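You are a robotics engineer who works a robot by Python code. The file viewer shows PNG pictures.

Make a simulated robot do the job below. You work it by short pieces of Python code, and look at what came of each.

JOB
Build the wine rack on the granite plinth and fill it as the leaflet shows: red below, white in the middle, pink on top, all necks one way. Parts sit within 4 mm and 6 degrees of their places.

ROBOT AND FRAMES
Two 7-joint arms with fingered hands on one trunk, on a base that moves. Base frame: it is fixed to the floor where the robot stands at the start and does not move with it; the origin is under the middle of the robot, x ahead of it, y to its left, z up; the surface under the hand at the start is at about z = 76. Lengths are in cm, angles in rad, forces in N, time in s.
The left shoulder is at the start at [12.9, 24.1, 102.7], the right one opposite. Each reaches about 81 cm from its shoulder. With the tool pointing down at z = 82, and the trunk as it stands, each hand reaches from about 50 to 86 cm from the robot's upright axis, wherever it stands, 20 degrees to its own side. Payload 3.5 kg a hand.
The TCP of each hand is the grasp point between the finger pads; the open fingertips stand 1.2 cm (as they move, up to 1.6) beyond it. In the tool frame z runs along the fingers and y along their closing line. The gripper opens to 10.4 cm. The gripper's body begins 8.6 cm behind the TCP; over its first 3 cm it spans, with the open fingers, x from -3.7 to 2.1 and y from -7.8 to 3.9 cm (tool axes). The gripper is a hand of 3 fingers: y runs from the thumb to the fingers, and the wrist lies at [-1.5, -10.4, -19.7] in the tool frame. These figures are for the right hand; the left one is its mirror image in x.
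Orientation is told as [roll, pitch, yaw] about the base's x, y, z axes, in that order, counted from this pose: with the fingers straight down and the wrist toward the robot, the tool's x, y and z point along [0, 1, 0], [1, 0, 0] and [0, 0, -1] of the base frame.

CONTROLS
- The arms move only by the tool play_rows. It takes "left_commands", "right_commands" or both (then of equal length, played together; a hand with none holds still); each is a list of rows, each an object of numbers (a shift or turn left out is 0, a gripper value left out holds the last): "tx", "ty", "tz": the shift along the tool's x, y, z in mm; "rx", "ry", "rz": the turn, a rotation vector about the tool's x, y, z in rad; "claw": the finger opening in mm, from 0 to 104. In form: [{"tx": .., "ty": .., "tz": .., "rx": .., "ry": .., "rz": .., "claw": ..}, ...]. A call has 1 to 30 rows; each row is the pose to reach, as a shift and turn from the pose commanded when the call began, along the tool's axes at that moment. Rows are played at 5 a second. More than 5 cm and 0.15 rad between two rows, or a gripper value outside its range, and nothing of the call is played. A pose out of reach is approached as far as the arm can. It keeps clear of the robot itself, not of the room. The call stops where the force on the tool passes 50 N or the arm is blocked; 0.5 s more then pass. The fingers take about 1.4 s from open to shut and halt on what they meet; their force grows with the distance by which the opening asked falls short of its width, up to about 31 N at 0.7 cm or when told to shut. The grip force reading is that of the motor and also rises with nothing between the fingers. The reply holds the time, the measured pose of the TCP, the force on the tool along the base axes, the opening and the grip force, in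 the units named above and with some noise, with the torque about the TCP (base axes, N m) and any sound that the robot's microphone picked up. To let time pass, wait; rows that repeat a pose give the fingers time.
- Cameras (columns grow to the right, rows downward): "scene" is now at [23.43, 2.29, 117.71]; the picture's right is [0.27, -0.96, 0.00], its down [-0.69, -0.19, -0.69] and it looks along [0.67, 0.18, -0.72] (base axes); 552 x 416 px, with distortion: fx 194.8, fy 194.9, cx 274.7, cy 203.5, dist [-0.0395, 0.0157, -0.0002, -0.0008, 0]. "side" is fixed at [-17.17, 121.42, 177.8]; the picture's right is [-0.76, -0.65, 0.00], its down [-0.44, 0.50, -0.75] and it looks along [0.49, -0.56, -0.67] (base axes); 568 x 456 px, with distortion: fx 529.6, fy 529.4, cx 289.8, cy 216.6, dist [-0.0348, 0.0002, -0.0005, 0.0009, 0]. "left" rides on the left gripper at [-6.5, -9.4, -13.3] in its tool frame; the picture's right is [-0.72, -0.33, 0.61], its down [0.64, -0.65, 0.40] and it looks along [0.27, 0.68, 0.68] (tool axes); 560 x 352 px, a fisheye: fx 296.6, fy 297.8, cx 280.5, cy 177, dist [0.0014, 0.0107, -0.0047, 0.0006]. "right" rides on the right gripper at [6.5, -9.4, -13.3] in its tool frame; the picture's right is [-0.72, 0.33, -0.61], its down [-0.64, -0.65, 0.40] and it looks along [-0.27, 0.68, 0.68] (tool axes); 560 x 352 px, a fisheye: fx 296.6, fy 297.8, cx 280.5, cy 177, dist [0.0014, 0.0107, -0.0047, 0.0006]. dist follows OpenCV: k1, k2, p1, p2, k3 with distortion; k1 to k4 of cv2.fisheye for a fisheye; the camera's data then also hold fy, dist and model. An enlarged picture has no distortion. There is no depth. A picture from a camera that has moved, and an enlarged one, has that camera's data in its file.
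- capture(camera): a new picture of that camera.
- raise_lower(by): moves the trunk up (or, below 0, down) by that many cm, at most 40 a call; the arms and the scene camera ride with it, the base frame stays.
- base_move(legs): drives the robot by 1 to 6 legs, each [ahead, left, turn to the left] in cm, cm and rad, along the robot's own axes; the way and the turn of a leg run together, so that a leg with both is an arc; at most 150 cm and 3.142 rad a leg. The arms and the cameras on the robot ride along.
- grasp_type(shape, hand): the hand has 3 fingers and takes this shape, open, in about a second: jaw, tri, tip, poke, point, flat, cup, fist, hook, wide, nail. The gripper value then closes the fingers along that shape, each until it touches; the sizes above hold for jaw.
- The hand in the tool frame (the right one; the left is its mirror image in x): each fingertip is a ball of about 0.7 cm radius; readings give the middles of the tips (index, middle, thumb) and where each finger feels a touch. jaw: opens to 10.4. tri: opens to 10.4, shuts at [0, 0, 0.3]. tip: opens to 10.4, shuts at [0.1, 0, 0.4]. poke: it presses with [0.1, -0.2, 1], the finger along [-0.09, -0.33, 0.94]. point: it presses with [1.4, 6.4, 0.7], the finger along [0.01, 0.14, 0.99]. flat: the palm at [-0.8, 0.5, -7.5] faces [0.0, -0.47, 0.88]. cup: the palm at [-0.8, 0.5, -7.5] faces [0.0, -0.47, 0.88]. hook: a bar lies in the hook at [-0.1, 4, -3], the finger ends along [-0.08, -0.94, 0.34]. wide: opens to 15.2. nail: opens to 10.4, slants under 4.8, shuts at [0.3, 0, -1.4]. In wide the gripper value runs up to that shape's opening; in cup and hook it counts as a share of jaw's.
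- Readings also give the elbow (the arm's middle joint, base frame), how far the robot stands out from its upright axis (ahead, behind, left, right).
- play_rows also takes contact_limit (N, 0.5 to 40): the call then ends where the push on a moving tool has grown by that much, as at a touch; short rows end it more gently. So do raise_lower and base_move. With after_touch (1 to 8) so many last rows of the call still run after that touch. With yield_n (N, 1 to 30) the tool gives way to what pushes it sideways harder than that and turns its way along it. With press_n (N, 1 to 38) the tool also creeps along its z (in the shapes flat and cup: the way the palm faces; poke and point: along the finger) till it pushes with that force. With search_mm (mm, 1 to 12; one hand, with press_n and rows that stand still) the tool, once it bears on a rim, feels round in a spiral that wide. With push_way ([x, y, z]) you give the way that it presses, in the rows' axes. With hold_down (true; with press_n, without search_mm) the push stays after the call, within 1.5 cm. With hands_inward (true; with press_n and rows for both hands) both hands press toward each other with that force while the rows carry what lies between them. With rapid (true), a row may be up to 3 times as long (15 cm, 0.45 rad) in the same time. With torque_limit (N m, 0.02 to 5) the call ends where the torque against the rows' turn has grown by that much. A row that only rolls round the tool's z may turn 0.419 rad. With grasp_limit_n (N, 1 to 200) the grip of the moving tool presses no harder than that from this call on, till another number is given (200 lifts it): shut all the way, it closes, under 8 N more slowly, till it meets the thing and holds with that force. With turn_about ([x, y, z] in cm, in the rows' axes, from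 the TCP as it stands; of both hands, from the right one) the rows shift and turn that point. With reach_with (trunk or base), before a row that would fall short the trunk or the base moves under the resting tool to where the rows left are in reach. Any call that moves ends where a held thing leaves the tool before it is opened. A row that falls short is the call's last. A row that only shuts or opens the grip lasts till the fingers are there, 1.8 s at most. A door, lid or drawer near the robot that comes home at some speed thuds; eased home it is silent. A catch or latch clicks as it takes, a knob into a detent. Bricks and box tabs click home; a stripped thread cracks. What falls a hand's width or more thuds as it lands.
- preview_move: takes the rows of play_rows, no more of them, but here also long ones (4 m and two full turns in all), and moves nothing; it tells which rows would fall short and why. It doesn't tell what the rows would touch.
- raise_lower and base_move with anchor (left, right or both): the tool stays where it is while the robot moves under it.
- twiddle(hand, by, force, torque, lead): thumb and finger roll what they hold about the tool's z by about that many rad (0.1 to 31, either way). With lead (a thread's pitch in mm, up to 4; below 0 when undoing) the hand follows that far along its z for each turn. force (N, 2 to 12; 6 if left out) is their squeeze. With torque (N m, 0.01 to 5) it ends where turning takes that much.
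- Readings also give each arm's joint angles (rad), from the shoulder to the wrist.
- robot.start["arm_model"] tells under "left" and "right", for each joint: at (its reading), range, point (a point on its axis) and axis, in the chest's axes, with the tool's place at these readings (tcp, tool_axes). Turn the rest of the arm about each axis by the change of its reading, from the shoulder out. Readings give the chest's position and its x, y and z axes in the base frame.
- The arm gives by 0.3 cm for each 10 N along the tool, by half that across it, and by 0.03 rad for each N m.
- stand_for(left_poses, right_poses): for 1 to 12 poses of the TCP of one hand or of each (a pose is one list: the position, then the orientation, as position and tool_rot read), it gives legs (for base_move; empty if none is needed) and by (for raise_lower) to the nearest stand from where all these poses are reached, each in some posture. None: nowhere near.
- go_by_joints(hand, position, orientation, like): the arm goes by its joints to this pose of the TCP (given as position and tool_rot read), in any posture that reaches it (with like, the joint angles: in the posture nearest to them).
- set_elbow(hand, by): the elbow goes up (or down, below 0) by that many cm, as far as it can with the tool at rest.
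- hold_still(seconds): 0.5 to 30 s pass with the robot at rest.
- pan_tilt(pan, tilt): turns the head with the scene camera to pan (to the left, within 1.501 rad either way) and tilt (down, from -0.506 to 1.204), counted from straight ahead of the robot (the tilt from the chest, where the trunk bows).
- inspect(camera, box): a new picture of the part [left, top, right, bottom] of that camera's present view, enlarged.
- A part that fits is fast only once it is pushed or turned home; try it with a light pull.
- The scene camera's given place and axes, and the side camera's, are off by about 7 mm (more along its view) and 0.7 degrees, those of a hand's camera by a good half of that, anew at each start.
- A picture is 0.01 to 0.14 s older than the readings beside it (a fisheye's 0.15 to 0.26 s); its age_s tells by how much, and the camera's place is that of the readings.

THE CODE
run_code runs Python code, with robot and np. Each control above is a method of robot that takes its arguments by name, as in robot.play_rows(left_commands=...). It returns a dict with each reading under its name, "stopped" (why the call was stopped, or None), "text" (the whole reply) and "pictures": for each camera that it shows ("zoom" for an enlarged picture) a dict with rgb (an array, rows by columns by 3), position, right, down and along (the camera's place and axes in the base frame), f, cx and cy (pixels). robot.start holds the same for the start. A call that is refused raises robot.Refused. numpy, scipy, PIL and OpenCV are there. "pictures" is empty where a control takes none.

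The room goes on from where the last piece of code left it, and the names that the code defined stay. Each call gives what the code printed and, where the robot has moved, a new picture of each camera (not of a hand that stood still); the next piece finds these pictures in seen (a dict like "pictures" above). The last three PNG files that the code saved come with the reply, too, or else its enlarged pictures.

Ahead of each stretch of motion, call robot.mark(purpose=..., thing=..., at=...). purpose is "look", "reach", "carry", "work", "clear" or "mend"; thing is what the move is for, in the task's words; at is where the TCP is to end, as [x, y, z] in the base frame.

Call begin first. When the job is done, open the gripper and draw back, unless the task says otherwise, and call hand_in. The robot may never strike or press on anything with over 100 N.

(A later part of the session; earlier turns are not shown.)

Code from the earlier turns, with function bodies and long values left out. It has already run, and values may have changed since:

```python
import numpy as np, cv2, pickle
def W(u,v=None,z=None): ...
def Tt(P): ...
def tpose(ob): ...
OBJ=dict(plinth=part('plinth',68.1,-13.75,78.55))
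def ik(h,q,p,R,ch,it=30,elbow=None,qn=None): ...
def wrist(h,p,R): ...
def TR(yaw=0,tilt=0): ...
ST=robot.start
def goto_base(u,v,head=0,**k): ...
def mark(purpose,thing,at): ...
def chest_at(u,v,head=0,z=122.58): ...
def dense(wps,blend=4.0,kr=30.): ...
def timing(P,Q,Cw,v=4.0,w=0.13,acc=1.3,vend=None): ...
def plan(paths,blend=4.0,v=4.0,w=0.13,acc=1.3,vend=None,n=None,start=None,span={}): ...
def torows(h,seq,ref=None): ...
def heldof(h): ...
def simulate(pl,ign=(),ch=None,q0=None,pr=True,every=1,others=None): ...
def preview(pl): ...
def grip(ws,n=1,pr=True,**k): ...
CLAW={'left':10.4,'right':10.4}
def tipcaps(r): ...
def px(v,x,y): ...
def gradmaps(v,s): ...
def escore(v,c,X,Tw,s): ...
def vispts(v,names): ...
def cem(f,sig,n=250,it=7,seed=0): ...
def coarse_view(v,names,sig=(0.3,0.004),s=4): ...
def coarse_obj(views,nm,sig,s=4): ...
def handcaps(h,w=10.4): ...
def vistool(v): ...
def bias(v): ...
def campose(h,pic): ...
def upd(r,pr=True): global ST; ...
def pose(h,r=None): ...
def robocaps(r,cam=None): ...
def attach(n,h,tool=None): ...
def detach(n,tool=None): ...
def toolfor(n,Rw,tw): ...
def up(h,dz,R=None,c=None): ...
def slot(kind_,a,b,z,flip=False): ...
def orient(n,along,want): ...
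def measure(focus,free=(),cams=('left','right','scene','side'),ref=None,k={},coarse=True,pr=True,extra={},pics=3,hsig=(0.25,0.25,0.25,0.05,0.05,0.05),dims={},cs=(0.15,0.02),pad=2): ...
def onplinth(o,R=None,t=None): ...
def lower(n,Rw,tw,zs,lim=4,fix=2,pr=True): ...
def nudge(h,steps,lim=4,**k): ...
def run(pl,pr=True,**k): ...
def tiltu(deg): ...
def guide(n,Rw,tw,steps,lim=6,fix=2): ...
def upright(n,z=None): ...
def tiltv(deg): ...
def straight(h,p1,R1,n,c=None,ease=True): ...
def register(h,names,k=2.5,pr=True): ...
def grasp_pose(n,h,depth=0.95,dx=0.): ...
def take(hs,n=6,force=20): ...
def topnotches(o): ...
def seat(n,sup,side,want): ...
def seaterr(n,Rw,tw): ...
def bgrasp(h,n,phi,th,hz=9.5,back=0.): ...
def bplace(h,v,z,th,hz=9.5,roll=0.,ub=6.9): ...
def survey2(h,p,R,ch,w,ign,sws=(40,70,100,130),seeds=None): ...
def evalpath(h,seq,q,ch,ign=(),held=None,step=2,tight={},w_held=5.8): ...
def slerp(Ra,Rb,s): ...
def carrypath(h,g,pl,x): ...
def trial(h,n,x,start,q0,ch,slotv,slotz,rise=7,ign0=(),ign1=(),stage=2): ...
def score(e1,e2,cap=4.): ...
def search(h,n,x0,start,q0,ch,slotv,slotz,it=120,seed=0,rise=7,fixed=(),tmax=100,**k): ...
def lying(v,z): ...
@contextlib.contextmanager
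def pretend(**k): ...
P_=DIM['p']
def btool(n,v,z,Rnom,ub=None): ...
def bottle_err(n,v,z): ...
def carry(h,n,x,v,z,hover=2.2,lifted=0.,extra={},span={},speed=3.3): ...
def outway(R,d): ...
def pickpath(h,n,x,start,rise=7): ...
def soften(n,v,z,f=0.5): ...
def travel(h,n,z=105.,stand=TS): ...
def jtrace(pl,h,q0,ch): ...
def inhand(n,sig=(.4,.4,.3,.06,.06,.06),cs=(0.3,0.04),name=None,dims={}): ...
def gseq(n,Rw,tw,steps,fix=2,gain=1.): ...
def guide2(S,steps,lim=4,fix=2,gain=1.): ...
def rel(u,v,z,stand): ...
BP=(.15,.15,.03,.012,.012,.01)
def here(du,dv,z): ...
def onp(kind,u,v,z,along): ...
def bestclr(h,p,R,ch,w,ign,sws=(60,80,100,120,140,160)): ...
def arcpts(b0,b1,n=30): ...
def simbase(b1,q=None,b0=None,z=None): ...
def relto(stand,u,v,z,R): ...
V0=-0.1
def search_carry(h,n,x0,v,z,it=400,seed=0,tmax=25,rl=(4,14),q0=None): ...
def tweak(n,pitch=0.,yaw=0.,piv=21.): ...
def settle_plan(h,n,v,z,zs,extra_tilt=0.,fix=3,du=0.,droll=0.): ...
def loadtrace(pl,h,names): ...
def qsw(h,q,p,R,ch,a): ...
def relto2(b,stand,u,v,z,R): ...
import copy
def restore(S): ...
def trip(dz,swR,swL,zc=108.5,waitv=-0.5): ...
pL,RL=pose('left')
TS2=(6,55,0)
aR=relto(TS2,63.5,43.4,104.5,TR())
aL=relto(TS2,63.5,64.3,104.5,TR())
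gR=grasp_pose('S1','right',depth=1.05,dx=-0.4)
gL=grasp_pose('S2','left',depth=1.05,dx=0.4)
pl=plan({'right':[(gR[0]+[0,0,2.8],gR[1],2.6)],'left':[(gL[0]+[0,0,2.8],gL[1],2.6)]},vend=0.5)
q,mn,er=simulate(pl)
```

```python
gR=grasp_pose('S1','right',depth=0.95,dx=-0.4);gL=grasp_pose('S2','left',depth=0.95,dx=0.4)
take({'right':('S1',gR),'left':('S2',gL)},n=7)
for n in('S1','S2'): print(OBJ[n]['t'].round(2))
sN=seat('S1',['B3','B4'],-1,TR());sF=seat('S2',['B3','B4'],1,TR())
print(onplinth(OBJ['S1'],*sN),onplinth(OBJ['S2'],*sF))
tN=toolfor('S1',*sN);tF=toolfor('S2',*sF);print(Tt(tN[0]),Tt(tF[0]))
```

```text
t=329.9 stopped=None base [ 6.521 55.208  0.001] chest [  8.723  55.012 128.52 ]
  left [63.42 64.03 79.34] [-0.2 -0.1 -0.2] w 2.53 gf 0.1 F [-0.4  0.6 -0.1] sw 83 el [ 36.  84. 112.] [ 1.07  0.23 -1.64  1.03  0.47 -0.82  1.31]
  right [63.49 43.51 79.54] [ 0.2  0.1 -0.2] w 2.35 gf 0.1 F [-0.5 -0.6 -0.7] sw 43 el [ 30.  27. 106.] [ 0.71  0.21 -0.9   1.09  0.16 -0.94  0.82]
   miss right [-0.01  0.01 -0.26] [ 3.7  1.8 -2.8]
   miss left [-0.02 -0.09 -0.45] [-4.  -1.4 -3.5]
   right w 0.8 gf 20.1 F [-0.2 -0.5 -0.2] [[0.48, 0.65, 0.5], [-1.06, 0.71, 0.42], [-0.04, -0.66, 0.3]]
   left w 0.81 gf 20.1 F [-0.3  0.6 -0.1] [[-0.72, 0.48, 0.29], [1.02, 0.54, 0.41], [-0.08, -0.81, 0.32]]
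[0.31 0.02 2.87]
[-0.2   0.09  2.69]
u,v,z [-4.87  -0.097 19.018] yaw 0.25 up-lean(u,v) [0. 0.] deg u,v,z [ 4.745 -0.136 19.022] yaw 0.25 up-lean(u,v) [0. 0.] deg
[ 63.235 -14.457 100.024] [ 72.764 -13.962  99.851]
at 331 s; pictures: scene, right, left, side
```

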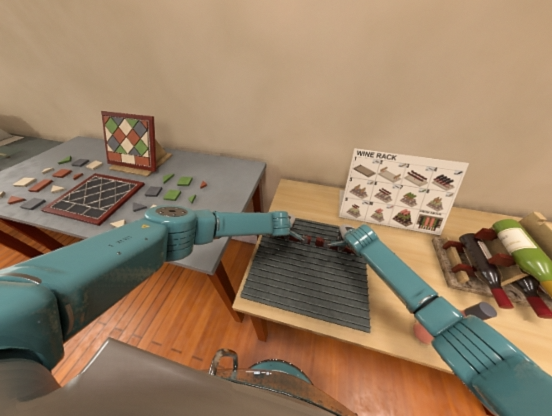

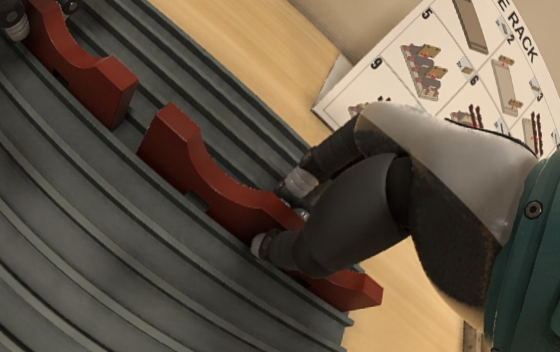

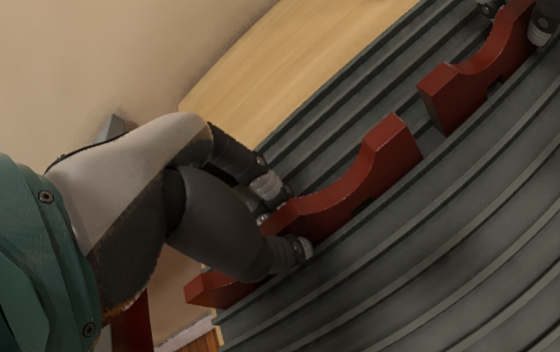

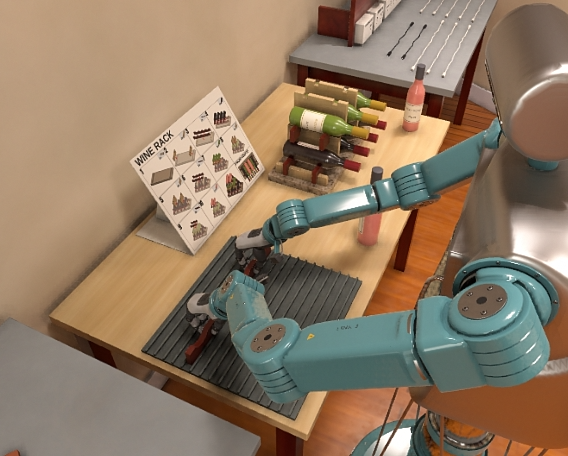

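```python
SAVE=copy.deepcopy(OBJ);CL0=dict(CLAW)
ZP=24.76
def simrack():
    restore(SAVE)
    OBJ['S1']=onp('railS',4.745,-0.136,19.08,'v') if False else dict(kind=SAVE['S1']['kind'],R=sF[0],t=sF[1])
    OBJ['S2']=dict(kind=SAVE['S2']['kind'],R=sN[0],t=sN[1])
simrack()
zc=ST['chest position'][2];qR=np.array(ST['right_joint angles']);qL=np.array(ST['left_joint angles'])
def qfor(h,q,p,R,ch,sw):
    for _ in range(3): q,e=ik(h,q,p,R,ch)
    return qsw(h,q,p,R,ch,sw)
for ub in (3,7,11):
    ch=chest_at(ub,-14,0,z=zc);print('#### ub',ub)
    for h,n,sg,q0 in (('right','P2',1,qR),('left','P1',-1,qL)):
        for phi in (-30,0,20,40,60,80,100):
            g=bgrasp(h,n,sg*phi,27)
            print(h,phi,Tt(wrist(h,*g)).round(0),bestclr(h,g[0],g[1],ch,7.5,(n,),sws=(40,60,80,100,120)))
restore(SAVE)
```

```text
#### ub 3
right -30 [ 35. -25.  92.] (np.float64(47.879147468711885), ['3:W2 8', '2:W2 8', '2:W2 8', '2:W2 8', '2:W2 8'])
right 0 [ 28. -33.  92.] (np.float64(42.05583192970478), ['36:W2 16', '36:W2 16', '36:W2 16', '36:W2 16', '36:W2 16'])
right 20 [ 25. -40.  92.] (np.float64(40.597863853500336), ['40:W1 33', '56:W1 33', '56:W1 33', '56:W1 33', '56:W1 33'])
Traceback (most recent call last):
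  File "code187", line 17, in <module>
    print(h,phi,Tt(wrist(h,*g)).round(0),bestclr(h,g[0],g[1],ch,7.5,(n,),sws=(40,60,80,100,120)))
                                         ~~~~~~~^^^^^^^^^^^^^^^^^^^^^^^^^^^^^^^^^^^^^^^^^^^^^^^^
  File "code115", line 13, in bestclr
    o=chk(h,q,p,R,w,ch,ign);o={k:v for k,v in o.items() if k[0] in('upper','elbow','fore','wrist','cuff','cam','palm') or not k[0][:2] in('id','mi','th')};k=min(o,key=o.get);out.append('%d:%s %.0f'%(np.degrees(swivel_of(h,q,ch)),k[1],o[k]));break
                                                                                                                                                             ~~~^^^^^^^^^^^^^
ValueError: min() iterable argument is empty
at 331 s; pictures: none, as the robot has not moved
```

```python
import time
def pinkstart(h,ub,vb=-14):
    ch=chest_at(ub,vb,0,z=zc)
    p=W(72.8,-14.4,105) if h=='right' else W(63.3,-14,105)
    q,e=qfor(h,qR if h=='right' else qL,p,TR(),ch,45 if h=='right' else 84)
    return (p,TR(),2.4),q,ch
simrack()
RES={}
t0=time.time()
for ub in (8,):
    for h,n,sg in (('right','P2',1),('left','P1',-1)):
        st,q0,ch=pinkstart(h,ub)
        for phi in (0,30,60):
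            x0=dict(phi=sg*phi,th=27,v1=[0,-sg*8,12],s1=0.6,lift=10,over=5,s2=0.5,v2=[0,-sg*3,8],r2=[0,0,0],roll=11,cw=7.6)
            print('==',ub,h,phi)
            RES[ub,h,phi]=search(h,n,x0,st,q0,ch,V0-sg*P_/2,ZP,it=200,rise=0,seed=1,tmax=18)
restore(SAVE);print(time.time()-t0)
```

```text
== 8 right 0
P2 right score 4.4 {'phi': 14.74, 'th': 32.88, 'v1': [-2.85, -12.01, 6.76], 's1': 0.85, 'lift': 4.36, 'over': 6.02, 's2': 0.5, 'v2': [5.43, -6.56, 6.55], 'r2': [0.08, -0.01, 0.07], 'roll': 14.0, 'cw': 7.6}
    {'ok': np.True_, 'err': 0.01, 'q': [-0.34, 0.53, -0.48, 1.95, -0.92, -1.04, 2.76], 'clr': 2.12, 'who': 'idx3-P2@16/24', 'dq': 0.21, 'rows': 24, 'mg': 0.24, 'mgp': 0.11, 'sw': 38.27}
    {'ok': np.True_, 'err': 0.01, 'q': [1.72, 0.51, -2.11, 1.47, -0.33, 0.14, 1.32], 'clr': 3.14, 'who': 'load-S1@26/27', 'dq': 0.18, 'rows': 27, 'mg': 0.46, 'mgp': 0.24, 'sw': 115.06}
== 8 right 30
P2 right score 4.5 {'phi': 25.19, 'th': 25.72, 'v1': [1.86, -7.17, 12.2], 's1': 0.77, 'lift': 10, 'over': 5, 's2': 0.57, 'v2': [-3.33, -10.09, 5.32], 'r2': [0.38, 0.26, 0.6], 'roll': 14.0, 'cw': 7.6}
    {'ok': np.True_, 'err': 0.01, 'q': [-0.51, 0.16, -0.01, 1.87, -1.08, -0.32, 2.6], 'clr': 2.23, 'who': 'idx3-P2@16/24', 'dq': 0.22, 'rows': 24, 'mg': 0.4, 'mgp': 0.13, 'sw': 22.57}
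    {'ok': np.True_, 'err': 0.01, 'q': [1.0, 0.4, -0.84, 1.36, -1.75, 0.96, 2.02], 'clr': 3.14, 'who': 'load-S1@28/29', 'dq': 0.16, 'rows': 29, 'mg': 0.8, 'mgp': 0.27, 'sw': 50.48}
== 8 right 60
P2 right score 6.3 {'phi': 84.33, 'th': 23.63, 'v1': [-0.84, -23.57, 17.3], 's1': 0.56, 'lift': 7.04, 'over': 5, 's2': 0.58, 'v2': [-3.45, -4.51, 7.35], 'r2': [0.12, -0.11, -0.01], 'roll': 11.72, 'cw': 7.6}
    {'ok': np.True_, 'err': 0.01, 'q': [-0.1, 0.35, 0.35, 1.34, 1.71, -1.15, -0.38], 'clr': 3.29, 'who': 'th3-P2@25/26', 'dq': 0.18, 'rows': 26, 'mg': 0.75, 'mgp': 0.29, 'sw': 35.07}
    {'ok': np.True_, 'err': 0.01, 'q': [0.9, 0.23, -0.54, 1.32, 1.16, -1.22, -1.17], 'clr': 3.14, 'who': 'load-S1@21/22', 'dq': 0.12, 'rows': 22, 'mg': 0.63, 'mgp': 0.63, 'sw': 31.3}
== 8 left 0
P1 left score 1.0 {'phi': -24.73, 'th': 27.59, 'v1': [1.68, 9.42, 10.01], 's1': 1.0, 'lift': 9.53, 'over': 5, 's2': 0.5, 'v2': [4.25, 4.77, 7.27], 'r2': [0, 0, 0], 'roll': 14.0, 'cw': 7.6}
    {'ok': np.True_, 'err': 0.07, 'q': [-0.66, 0.3, -0.03, 1.94, -1.21, -0.39, 2.85], 'clr': 1.94, 'who': 'palm-P1@14/26', 'dq': 0.44, 'rows': 26, 'mg': 0.15, 'mgp': 0.0, 'sw': 49.12}
    {'ok': np.True_, 'err': 0.02, 'q': [1.8, 0.44, -2.23, 1.39, 0.05, 0.26, 1.1], 'clr': 3.15, 'who': 'load-S1@26/27', 'dq': 0.23, 'rows': 27, 'mg': 0.34, 'mgp': 0.15, 'sw': 122.4}
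== 8 left 30
P1 left score 4.8 {'phi': -69.19, 'th': 23.35, 'v1': [0.68, 26.05, -4.14], 's1': 1.0, 'lift': 13.44, 'over': 11.68, 's2': 0.2, 'v2': [1.64, 4.2, 3.92], 'r2': [0, 0, 0], 'roll': 6.07, 'cw': 7.6}
    {'ok': np.True_, 'err': 0.01, 'q': [0.33, 1.25, -1.5, 1.56, 1.16, 0.8, 1.17], 'clr': 2.67, 'who': 'mid3-S2@2/24', 'dq': 0.22, 'rows': 24, 'mg': 0.95, 'mgp': 0.52, 'sw': 142.65}
    {'ok': np.True_, 'err': 0.02, 'q': [1.25, 0.44, -1.2, 1.31, 1.52, -0.89, -1.0], 'clr': 3.15, 'who': 'load-S1@28/29', 'dq': 0.22, 'rows': 29, 'mg': 0.84, 'mgp': 0.38, 'sw': 69.31}
== 8 left 60
P1 left score 6.2 {'phi': -139.76, 'th': 36.0, 'v1': [2.36, 30.44, 6.44], 's1': 0.4, 'lift': 5.39, 'over': 5, 's2': 0.5, 'v2': [0.07, 9.89, 13.07], 'r2': [0, 0, 0], 'roll': 7.05, 'cw': 7.6}
    {'ok': np.True_, 'err': 0.02, 'q': [0.74, 0.86, -1.26, 0.78, 2.48, -1.46, -1.1], 'clr': 3.29, 'who': 'th3-P1@25/26', 'dq': 0.22, 'rows': 26, 'mg': 0.38, 'mgp': 0.17, 'sw': 100.82}
    {'ok': np.True_, 'err': 0.01, 'q': [1.23, 0.54, -1.32, 1.52, 1.28, -0.63, -0.84], 'clr': 3.15, 'who': 'load-S1@19/20', 'dq': 0.16, 'rows': 20, 'mg': 0.95, 'mgp': 0.37, 'sw': 75.4}
94.92944574356079
at 331 s; pictures: none, as the robot has not moved
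```

```python
restore(SAVE);CLAW.update(CL0)
PS2=(9,-14,0)
sF=seat('S1',['B3','B4'],1,TR());sN=seat('S2',['B3','B4'],-1,TR())
tF=toolfor('S1',*sF);tN=toolfor('S2',*sN);print(Tt(tF[0]),Tt(tN[0]))
a=relto(PS2,Tt(tF[0])[0],Tt(tF[0])[1],105.8,tF[1]);bb=relto(PS2,Tt(tN[0])[0],6.3,105.8,tN[1])
pR,RR=pose('right');pL,RL=pose('left')
pl=plan({'right':[(pR+[0,0,7],RR,CLAW['right']),(a[0],a[1],CLAW['right'])],'left':[(pL+[0,0,7],RL,CLAW['left']),(bb[0],bb[1],CLAW['left'])]},blend=6,v=3.6)
q,mn,er=simulate(pl,ign=('tray','table'))
for x_,y_ in zip(pl['right'],pl['left']): print(Tt(x_[0]).round(1),Tt(y_[0]).round(1))
ch,tools=simbase(PS2,q=q)
```

```text
[ 72.849 -14.497 100.029] [ 63.15  -13.922  99.846]
rows 11 | l-r 2.1@3, r.elbow-P1 6.5@2, r-body 10.4@0, l-body 14.5@0, r.idx1-leaflet 16.0@0, r.idx2-leaflet 16.9@1, r.load-leaflet 17.7@0, r.mid2-leaflet 19.1@3, l.load-leaflet 20.6@0
   right ikerr 0.01 end [ 1.24 -0.1  -0.81  0.97  0.32 -1.41  0.72] sw 39 margin [1.72 0.31 1.67 0.93 2.54 0.59 2.18] maxstep 0.10
   left ikerr 0.01 end [ 1.49  0.82 -1.47  1.85  0.9  -1.26  1.1 ] sw 85 margin [1.47 0.66 0.93 0.67 1.96 0.75 1.68] maxstep 0.13
[63.5 43.5 80.4] [63.4 64.  80.2]
[63.5 43.5 82.5] [63.4 64.  82.2]
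[63.7 43.8 85.7] [63.4 64.3 85.4]
[64.4 45.  89. ] [63.1 65.5 88.7]
[65.4 46.6 91.9] [62.7 67.2 91.7]
[66.5 48.3 94.8] [62.2 69.  94.6]
[67.5 50.1 97.7] [61.8 70.7 97.6]
[ 68.5  51.8 100.6] [ 61.4  72.5 100.6]
[ 69.5  53.3 103.4] [ 61.   74.1 103.3]
[ 70.1  54.4 105.1] [ 60.8  75.1 105.1]
[ 70.4  54.8 105.8] [ 60.7  75.6 105.8]
drive: r.load-B4 4.7, r.load-B3 4.7, r.th3-B4 6.2, r.mid3-B3 6.8, r.mid3-B4 6.9
at 331 s; pictures: none, as the robot has not moved
```

```python
mark('carry','short rails',tF[0])
r=run(pl)
inhand('S1');inhand('S2');upd(ST,False)
ch,tools=simbase(PS2)
okk=all(abs(OBJ[n]['R'][2,2])>0.995 for n in('S1','S2')) and ST['left_grip_force']>15 and ST['right_grip_force']>15
if okk:
    r=goto_base(*PS2)
    inhand('S1',name='a.png');inhand('S2',name='b.png');upd(ST,False)
    sF=seat('S1',['B3','B4'],1,TR());tF=toolfor('S1',*sF)
    pl=plan({'right':[(tF[0]+[0,0,3.2],tF[1],CLAW['right'])]},w=0.09,vend=0.25)
    q,mn,er=simulate(pl)
```

```text
t=334.2 stopped=None base [ 6.521 55.208  0.001] chest [  8.757  55.023 128.5  ]
  left [ 60.66  75.62 105.75] [-0.3 -0.  -0.1] w 0.74 gf 20.2 F [-0.6 -0.4 -0.8] sw 86 el [ 33.  99. 125.] [ 1.51  0.82 -1.48  1.84  0.91 -1.25  1.1 ]
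  right [ 70.34  54.9  105.86] [ 0.   0.6 -0.2] w 0.79 gf 20.4 F [-0.5  0.4 -0.5] sw 48 el [ 39.  36. 120.] [ 1.3  -0.06 -0.93  0.95  0.43 -1.39  0.78]
   miss right [-0.03  0.13  0.06] [-2.8  8.9 -5.6]
   miss left [ 0.01  0.06 -0.05] [-1.3  0.9 -4.1]
right@334 S1:158/158 0.09
  in hand S1 t [0.16 0.02 2.79] change [-0.15  0.   -0.09] [ 1.22 -0.56  1.76] up in tool [ 0.013  0.019 -1.   ] x [1.    0.028 0.014]
left@334 S2:152/153 0.09
  in hand S2 t [-0.14 -0.06  2.6 ] change [ 0.06 -0.15 -0.1 ] [ 1.61  1.36 -1.53] up in tool [-0.027  0.03  -0.999] x [ 0.999 -0.03  -0.028]
drive: r.load-B4 4.8, r.load-B3 5.0, r.th3-B4 6.3, r.mid3-B4 6.6, r.mid3-B3 6.9
t=338.4 stopped=None base [  8.826 -14.972   0.009] chest [ 11.488 -14.978 128.63 ]
  left [ 63.3    5.81 105.67] [-0.3 -0.1  0. ] w 0.61 gf 20.3 F [-0.8 -1.  -1.1] sw 86 el [ 36.  29. 126.] [ 1.5   0.82 -1.49  1.84  0.91 -1.25  1.1 ]
  right [ 73.17 -14.96 105.82] [0.1 0.5 0.1] w 0.77 gf 19.9 F [-0.6 -0.   0. ] sw 47 el [ 42. -35. 120.] [ 1.3  -0.06 -0.93  0.95  0.43 -1.39  0.78]
right@338 S1:156/156 0.09
  in hand S1 t [0.14 0.03 2.81] change [-0.02  0.01  0.03] [ 0.68  0.63 -0.65] up in tool [ 0.002  0.031 -1.   ] x [1.    0.016 0.003]
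left@338 S2:149/149 0.07
  in hand S2 t [-0.26 -0.12  2.6 ] change [-0.12 -0.06 -0.  ] [ 1.01 -2.67  2.57] up in tool [ 0.018  0.048 -0.999] x [1.    0.015 0.019]
rows 5 | r.load-B3 0.9@4, r.load-B4 0.9@4, r.mid3-B3 3.3@4, r.idx3-B4 3.7@4, r.load-W2 3.8@4, r.load-W3 3.8@4, r.load-W1 3.8@4, r.th3-W3 5.2@4, l-r 6.9@4
   right ikerr 0.01 end [ 1.23 -0.04 -0.97  1.01  0.38 -1.34  0.82] sw 48 margin [1.69 0.34 1.6  0.93 2.44 0.63 2.18] maxstep 0.02
at 338 s; pictures: scene, right, left, side, a.png, b.png
```

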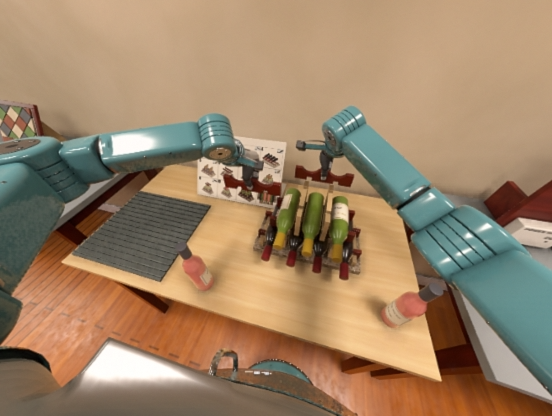

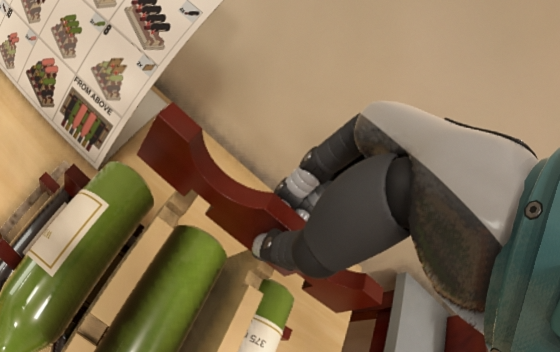

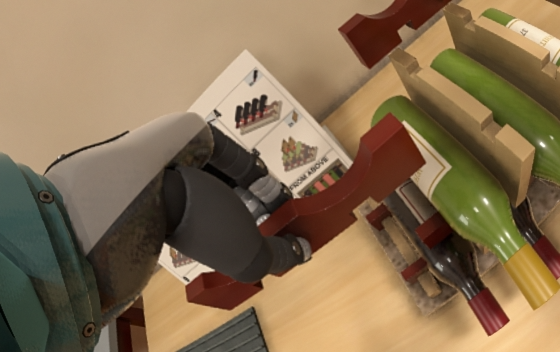

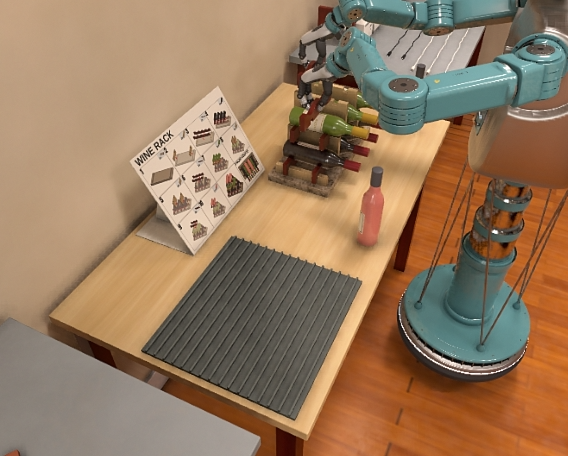

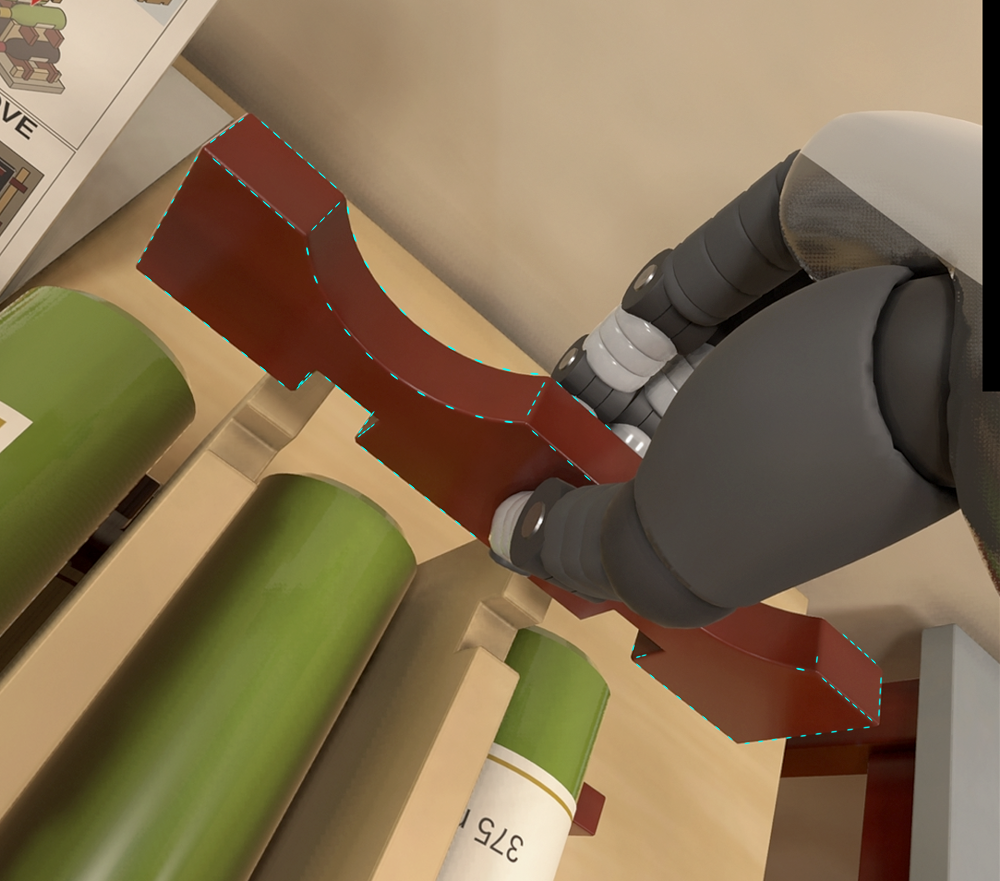

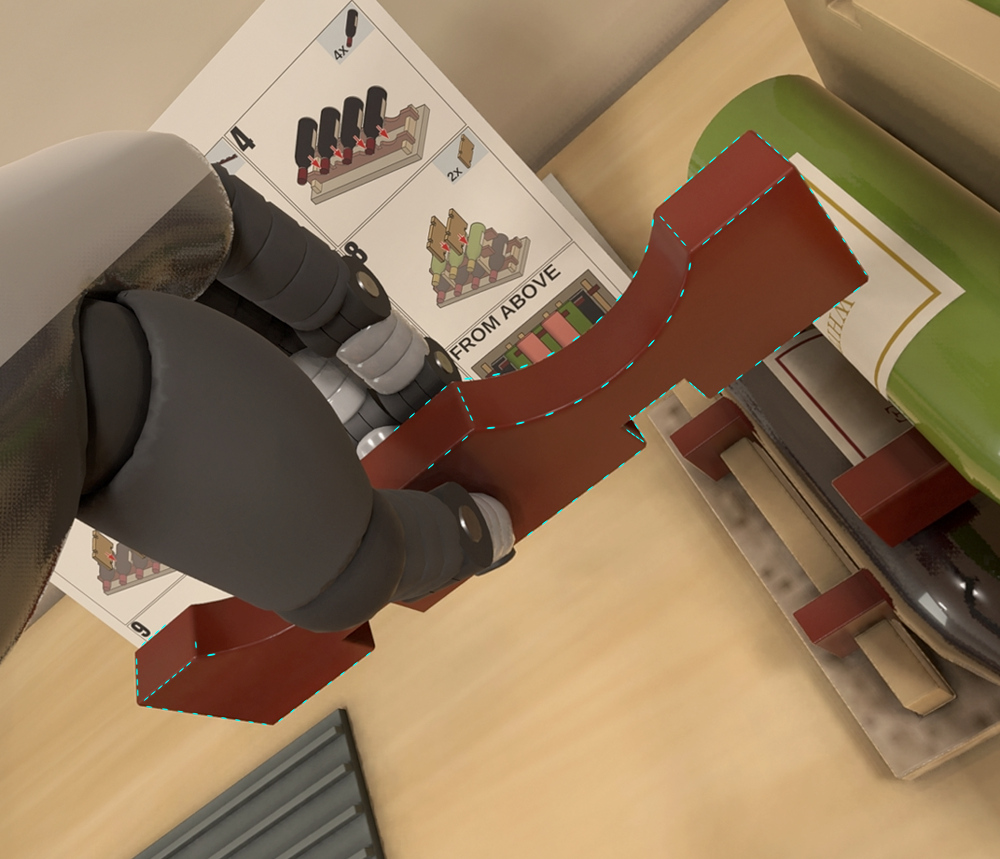

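```python
mark('carry','short rail',tF[0])
r=run(pl)
measure(['S1','B3','B4'],free=['B3','B4'],extra={'B3':BP,'B4':BP},cs=(0.25,0.02),hsig=(.2,.2,.2,.02,.02,.02))
sF=seat('S1',['B3','B4'],1,TR());print(onplinth(OBJ['S1'],*sF));seaterr('S1',*sF)
```

```text
t=339.7 stopped=None base [  8.821 -14.991   0.009] chest [ 11.513 -14.964 128.6  ]
  left [ 63.31   5.83 105.65] [-0.3 -0.1  0. ] w 0.67 gf 20.2 F [ 0.2 -0.6 -0.6] sw 86 el [ 36.  29. 126.] [ 1.51  0.82 -1.48  1.84  0.91 -1.25  1.1 ]
  right [ 72.74 -14.44 103.18] [ 0.1 -1.9  1.3] w 0.76 gf 20.5 F [ 0.1 -0.1  0. ] sw 52 el [ 42. -36. 118.] [ 1.26 -0.02 -1.03  1.01  0.44 -1.32  0.85]
   miss right [-0.01 -0.12  0.01] [-0.2 -2.4  2.7]
left@340 plinth:38/38 0.10 F2:31/32 0.26 L1:4/4 0.34 L2:35/35 0.34 M1:21/21 0.33 M2:8/8 0.25 S1:167/167 0.09 B1:21/21 0.16 B3:132/136 0.24 B4:168/171 0.13 W1:50/50 0.45 W2:26/26 0.06 W3:33/33 0.18 R1:15/15 0.11
right@340 plinth:24/25 0.15 F2:23/23 0.22 L2:26/26 0.24 M1:22/30 0.23 M2:54/54 0.25 S1:150/150 0.14 B3:24/24 0.34 B4:160/177 0.26 W1:64/64 0.37 W2:14/14 0.19 W3:25/25 0.07 R1:23/23 0.46
scene@340 plinth:14/14 0.66 F1:17/17 0.22 L1:5/5 0.60 L2:17/17 0.25 M1:64/64 0.16 M2:58/58 0.14 S1:78/188 0.66 B1:8/9 0.72 B3:193/199 0.34 B4:219/223 0.53 W1:33/33 0.36 W2:48/50 0.46 W3:90/90 0.45 R2:3/3 0.97 R3:8/8 0.28 R4:19/19 0.68
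side@340 M1:22/22 0.21 M2:46/46 0.14 S1:17/19 0.47 B1:11/11 0.43 B2:42/42 0.19 B3:63/64 0.26 B4:108/109 0.25 W1:75/75 0.22 W2:4/4 0.05 W3:16/17 0.24
  vis-read left [ 0.05 -0.05 -0.02] [-2.  -0.9  0.5]
  vis-read right [0.03 0.   0.27] [-5.1  0.7 -4.6]
  B3 u,v,z [-0.089 -4.312 11.693] yaw -0.53 up-lean(u,v) [-0.1   0.04] deg sd [0.018 0.017 0.016 0.002 0.002 0.001]
  B4 u,v,z [-0.096  4.171 11.665] yaw -0.11 up-lean(u,v) [-0.08 -0.32] deg sd [0.014 0.009 0.015 0.001 0.002 0.001]
  S1 u,v,z [ 4.74  -0.246 22.563] yaw 0.37 up-lean(u,v) [-0.29 -0.06] deg sd [0.017 0.009 0.017 0.002 0.003 0.001]
  in-hand change S1 [ 0.03 -0.03 -0.06] [-0.2   0.36 -0.21]
u,v,z [ 4.702 -0.118 19.041] yaw 0.03 up-lean(u,v) [0. 0.] deg
  error at the two notches (u,v,z): [[0.06, -0.13, 3.52], [0.01, -0.13, 3.53]] lean [-0.3 -0.1]
at 340 s; pictures: scene, right, side, a.png, b.png, c.png
```

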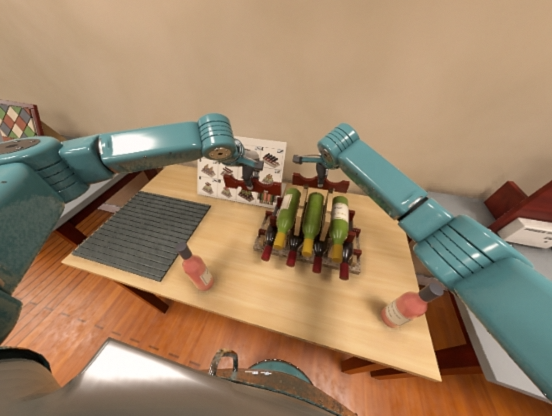

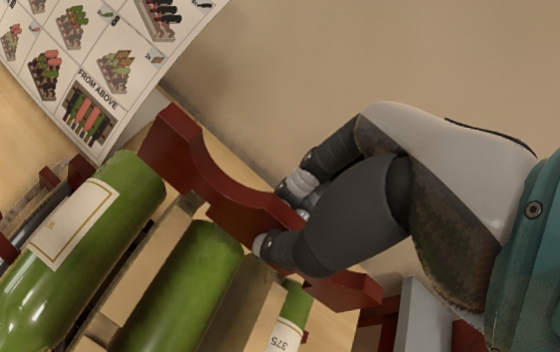

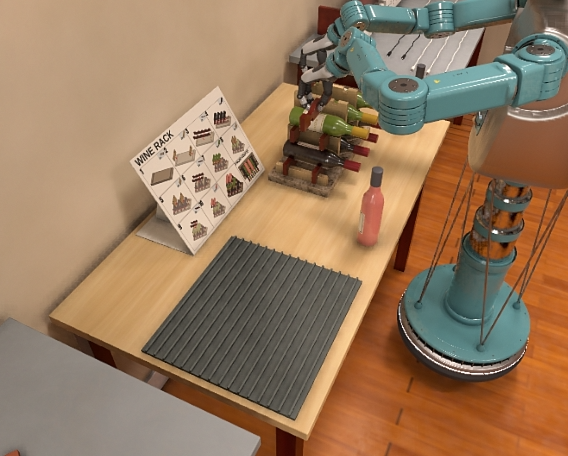

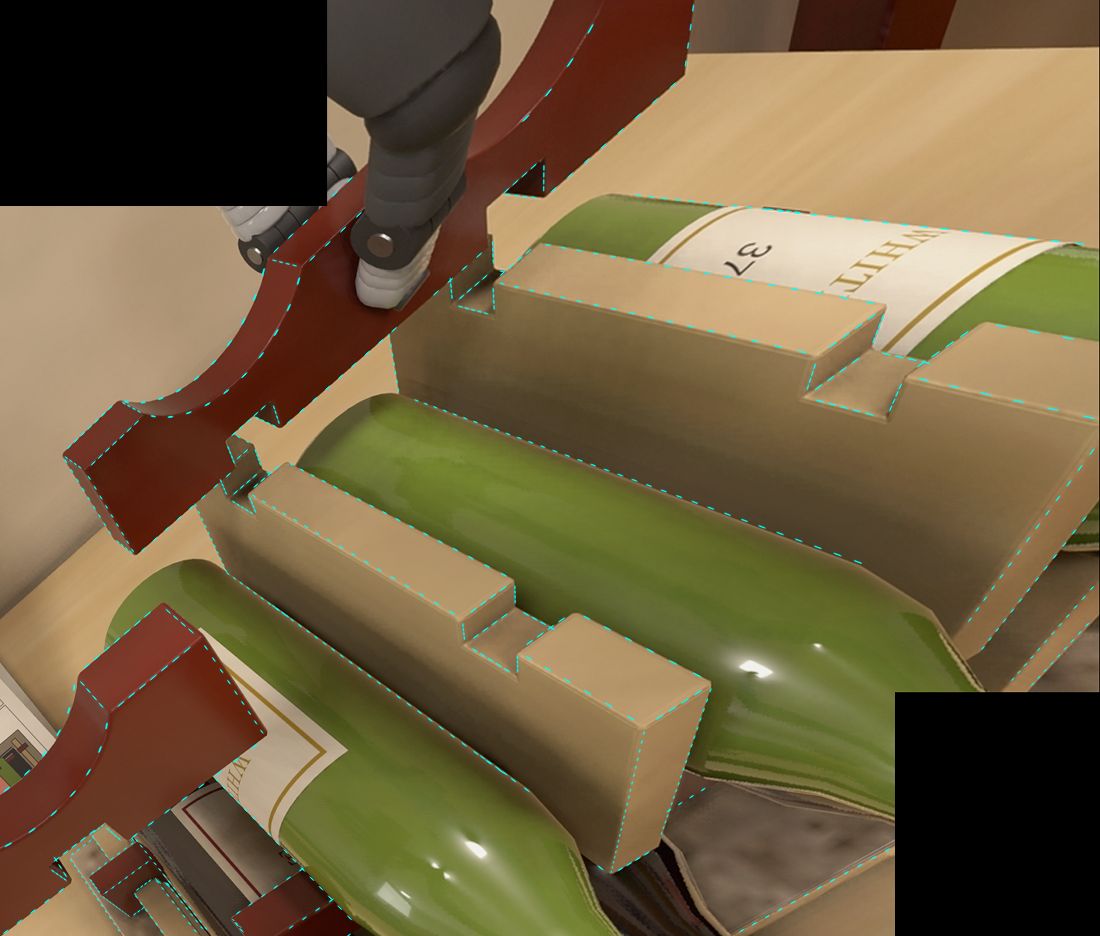

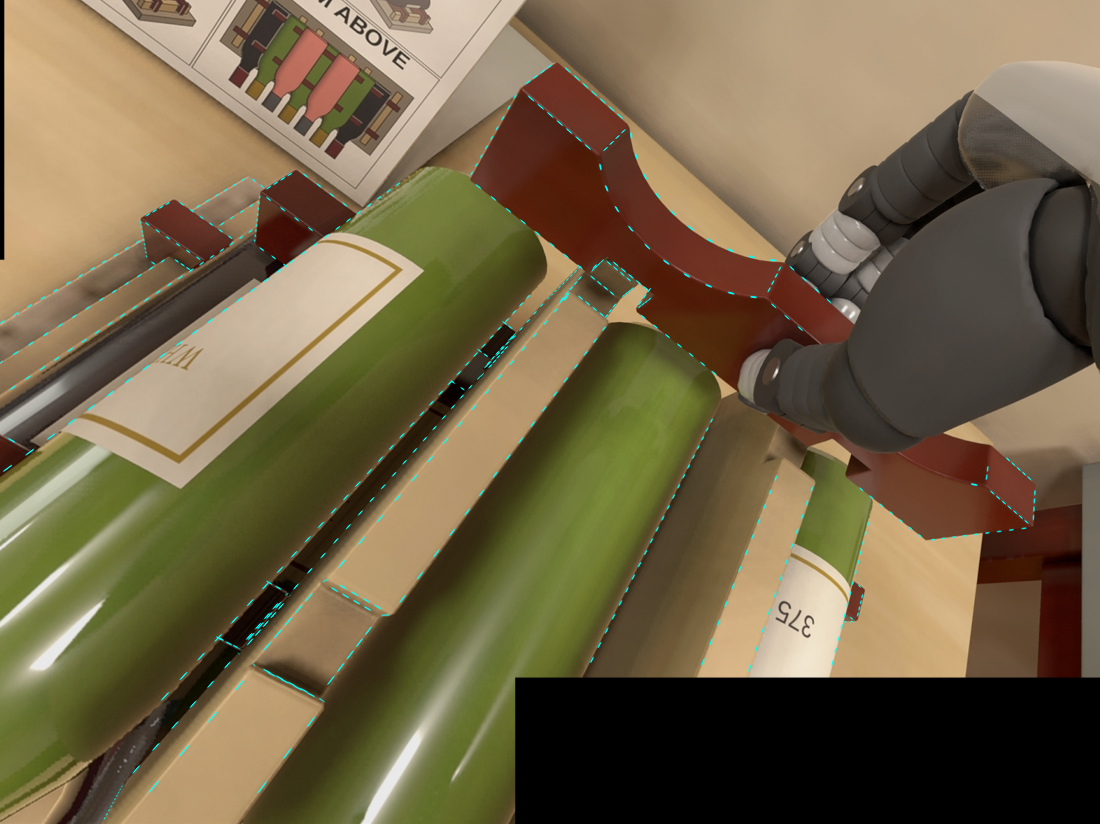

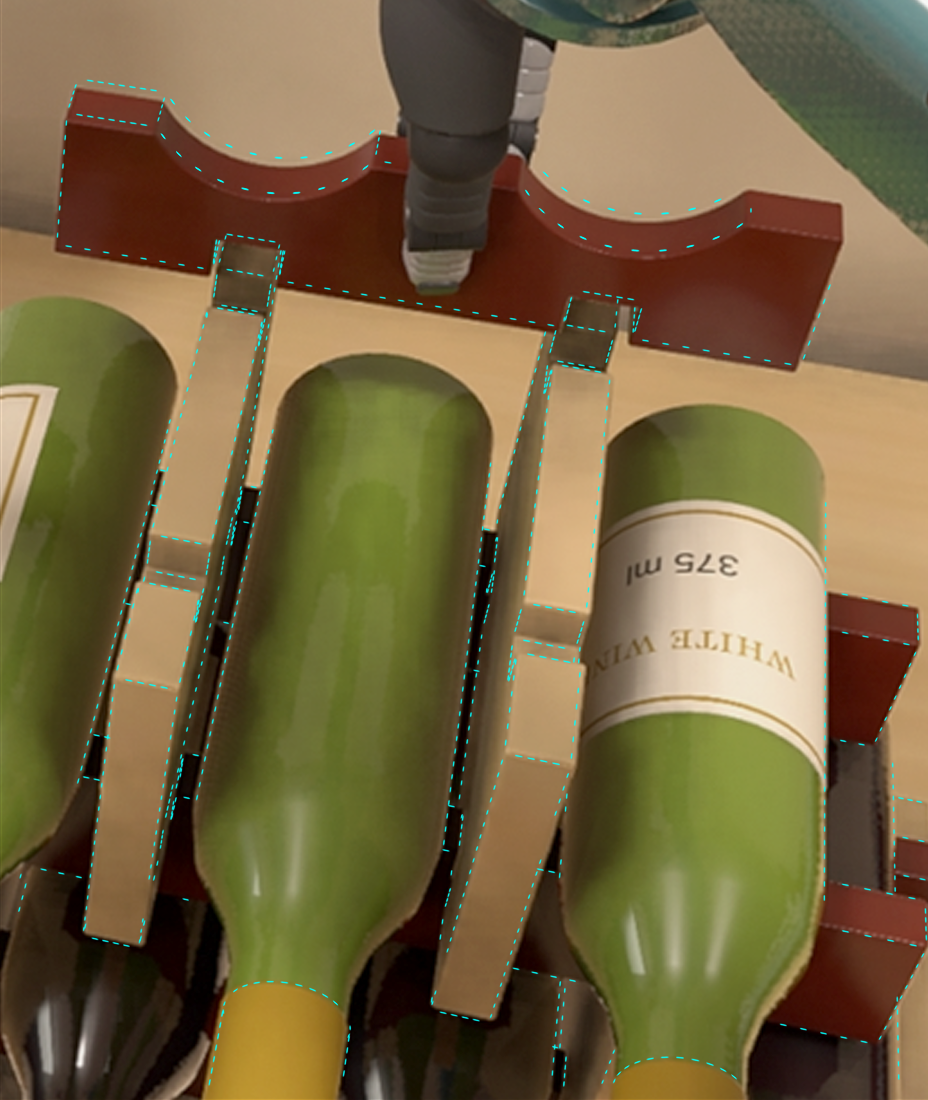

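```python
r=guide2({'S1':sF},[3.1,2.7,2.35,2.0,1.7,1.55,1.52],gain=0.85)
measure(['S1','B3','B4'],free=['B3','B4'],extra={'B3':BP,'B4':BP},cs=(0.2,0.02),hsig=(.2,.2,.2,.02,.02,.02))
sF=seat('S1',['B3','B4'],1,TR());print(onplinth(OBJ['S1'],*sF));seaterr('S1',*sF)
```

```text
t=341.4 stopped=
   S1 F [-0.1 -0.5 -0.9] M [0.01 0.01 0.  ] | by readings u,v,z [ 4.714 -0.078 20.282] yaw 0.19 up-lean(u,v) [ 0.19 -0.21] deg
left@341 plinth:37/37 0.12 F2:29/30 0.23 L1:4/4 0.38 L2:33/35 0.23 M1:19/19 0.35 M2:8/8 0.25 S1:167/167 0.13 B1:20/20 0.10 B3:106/109 0.21 B4:154/156 0.21 W1:50/50 0.42 W2:26/26 0.09 W3:33/33 0.25 R1:15/15 0.12
right@341 plinth:26/26 0.02 F2:24/24 0.28 L2:26/26 0.17 M1:21/29 0.20 M2:46/46 0.23 S1:144/144 0.14 B3:22/22 0.25 B4:158/166 0.23 W1:64/64 0.30 W2:12/12 0.21 W3:19/19 0.08 R1:23/23 0.55
scene@341 F1:17/17 0.14 L1:5/5 0.67 L2:6/6 0.05 M1:69/69 0.17 M2:57/58 0.29 S1:180/183 0.22 B1:9/9 1.11 B2:5/5 0.12 B3:183/192 0.65 B4:199/210 0.54 W1:33/33 0.25 W2:50/52 0.40 W3:88/88 0.42 R2:7/7 0.81 R3:8/8 0.26 R4:19/19 0.64
side@341 M1:22/22 0.20 M2:45/46 0.15 S1:20/29 0.64 B1:14/14 0.31 B2:42/42 0.21 B3:62/64 0.29 B4:109/110 0.31 W1:77/77 0.22 W2:4/4 0.05 W3:20/21 0.16
  vis-read left [ 0.09 -0.05 -0.03] [-1.9 -0.8 -0.4]
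  vis-read right [-0.08  0.06  0.12] [-0.4 -0.9 -0.3]
  B3 u,v,z [-0.088 -4.324 11.708] yaw -0.69 up-lean(u,v) [-0.13  0.16] deg sd [0.018 0.021 0.017 0.002 0.002 0.002]
  B4 u,v,z [-0.102  4.182 11.667] yaw -0.19 up-lean(u,v) [ 0.01 -0.36] deg sd [0.014 0.009 0.014 0.001 0.001 0.001]
  S1 u,v,z [ 4.645 -0.048 20.377] yaw 0.74 up-lean(u,v) [ 0.17 -0.19] deg sd [0.016 0.009 0.017 0.002 0.003 0.001]
  in-hand change S1 [-0.03  0.    0.03] [ 0.03  0.02 -0.56]
u,v,z [ 4.703 -0.122 19.046] yaw -0.05 up-lean(u,v) [0. 0.] deg
  error at the two notches (u,v,z): [[0.0, 0.08, 1.32], [-0.12, 0.07, 1.35]] lean [ 0.2 -0.2]
at 341 s; pictures: scene, right, side, a.png, b.png, c.png
```

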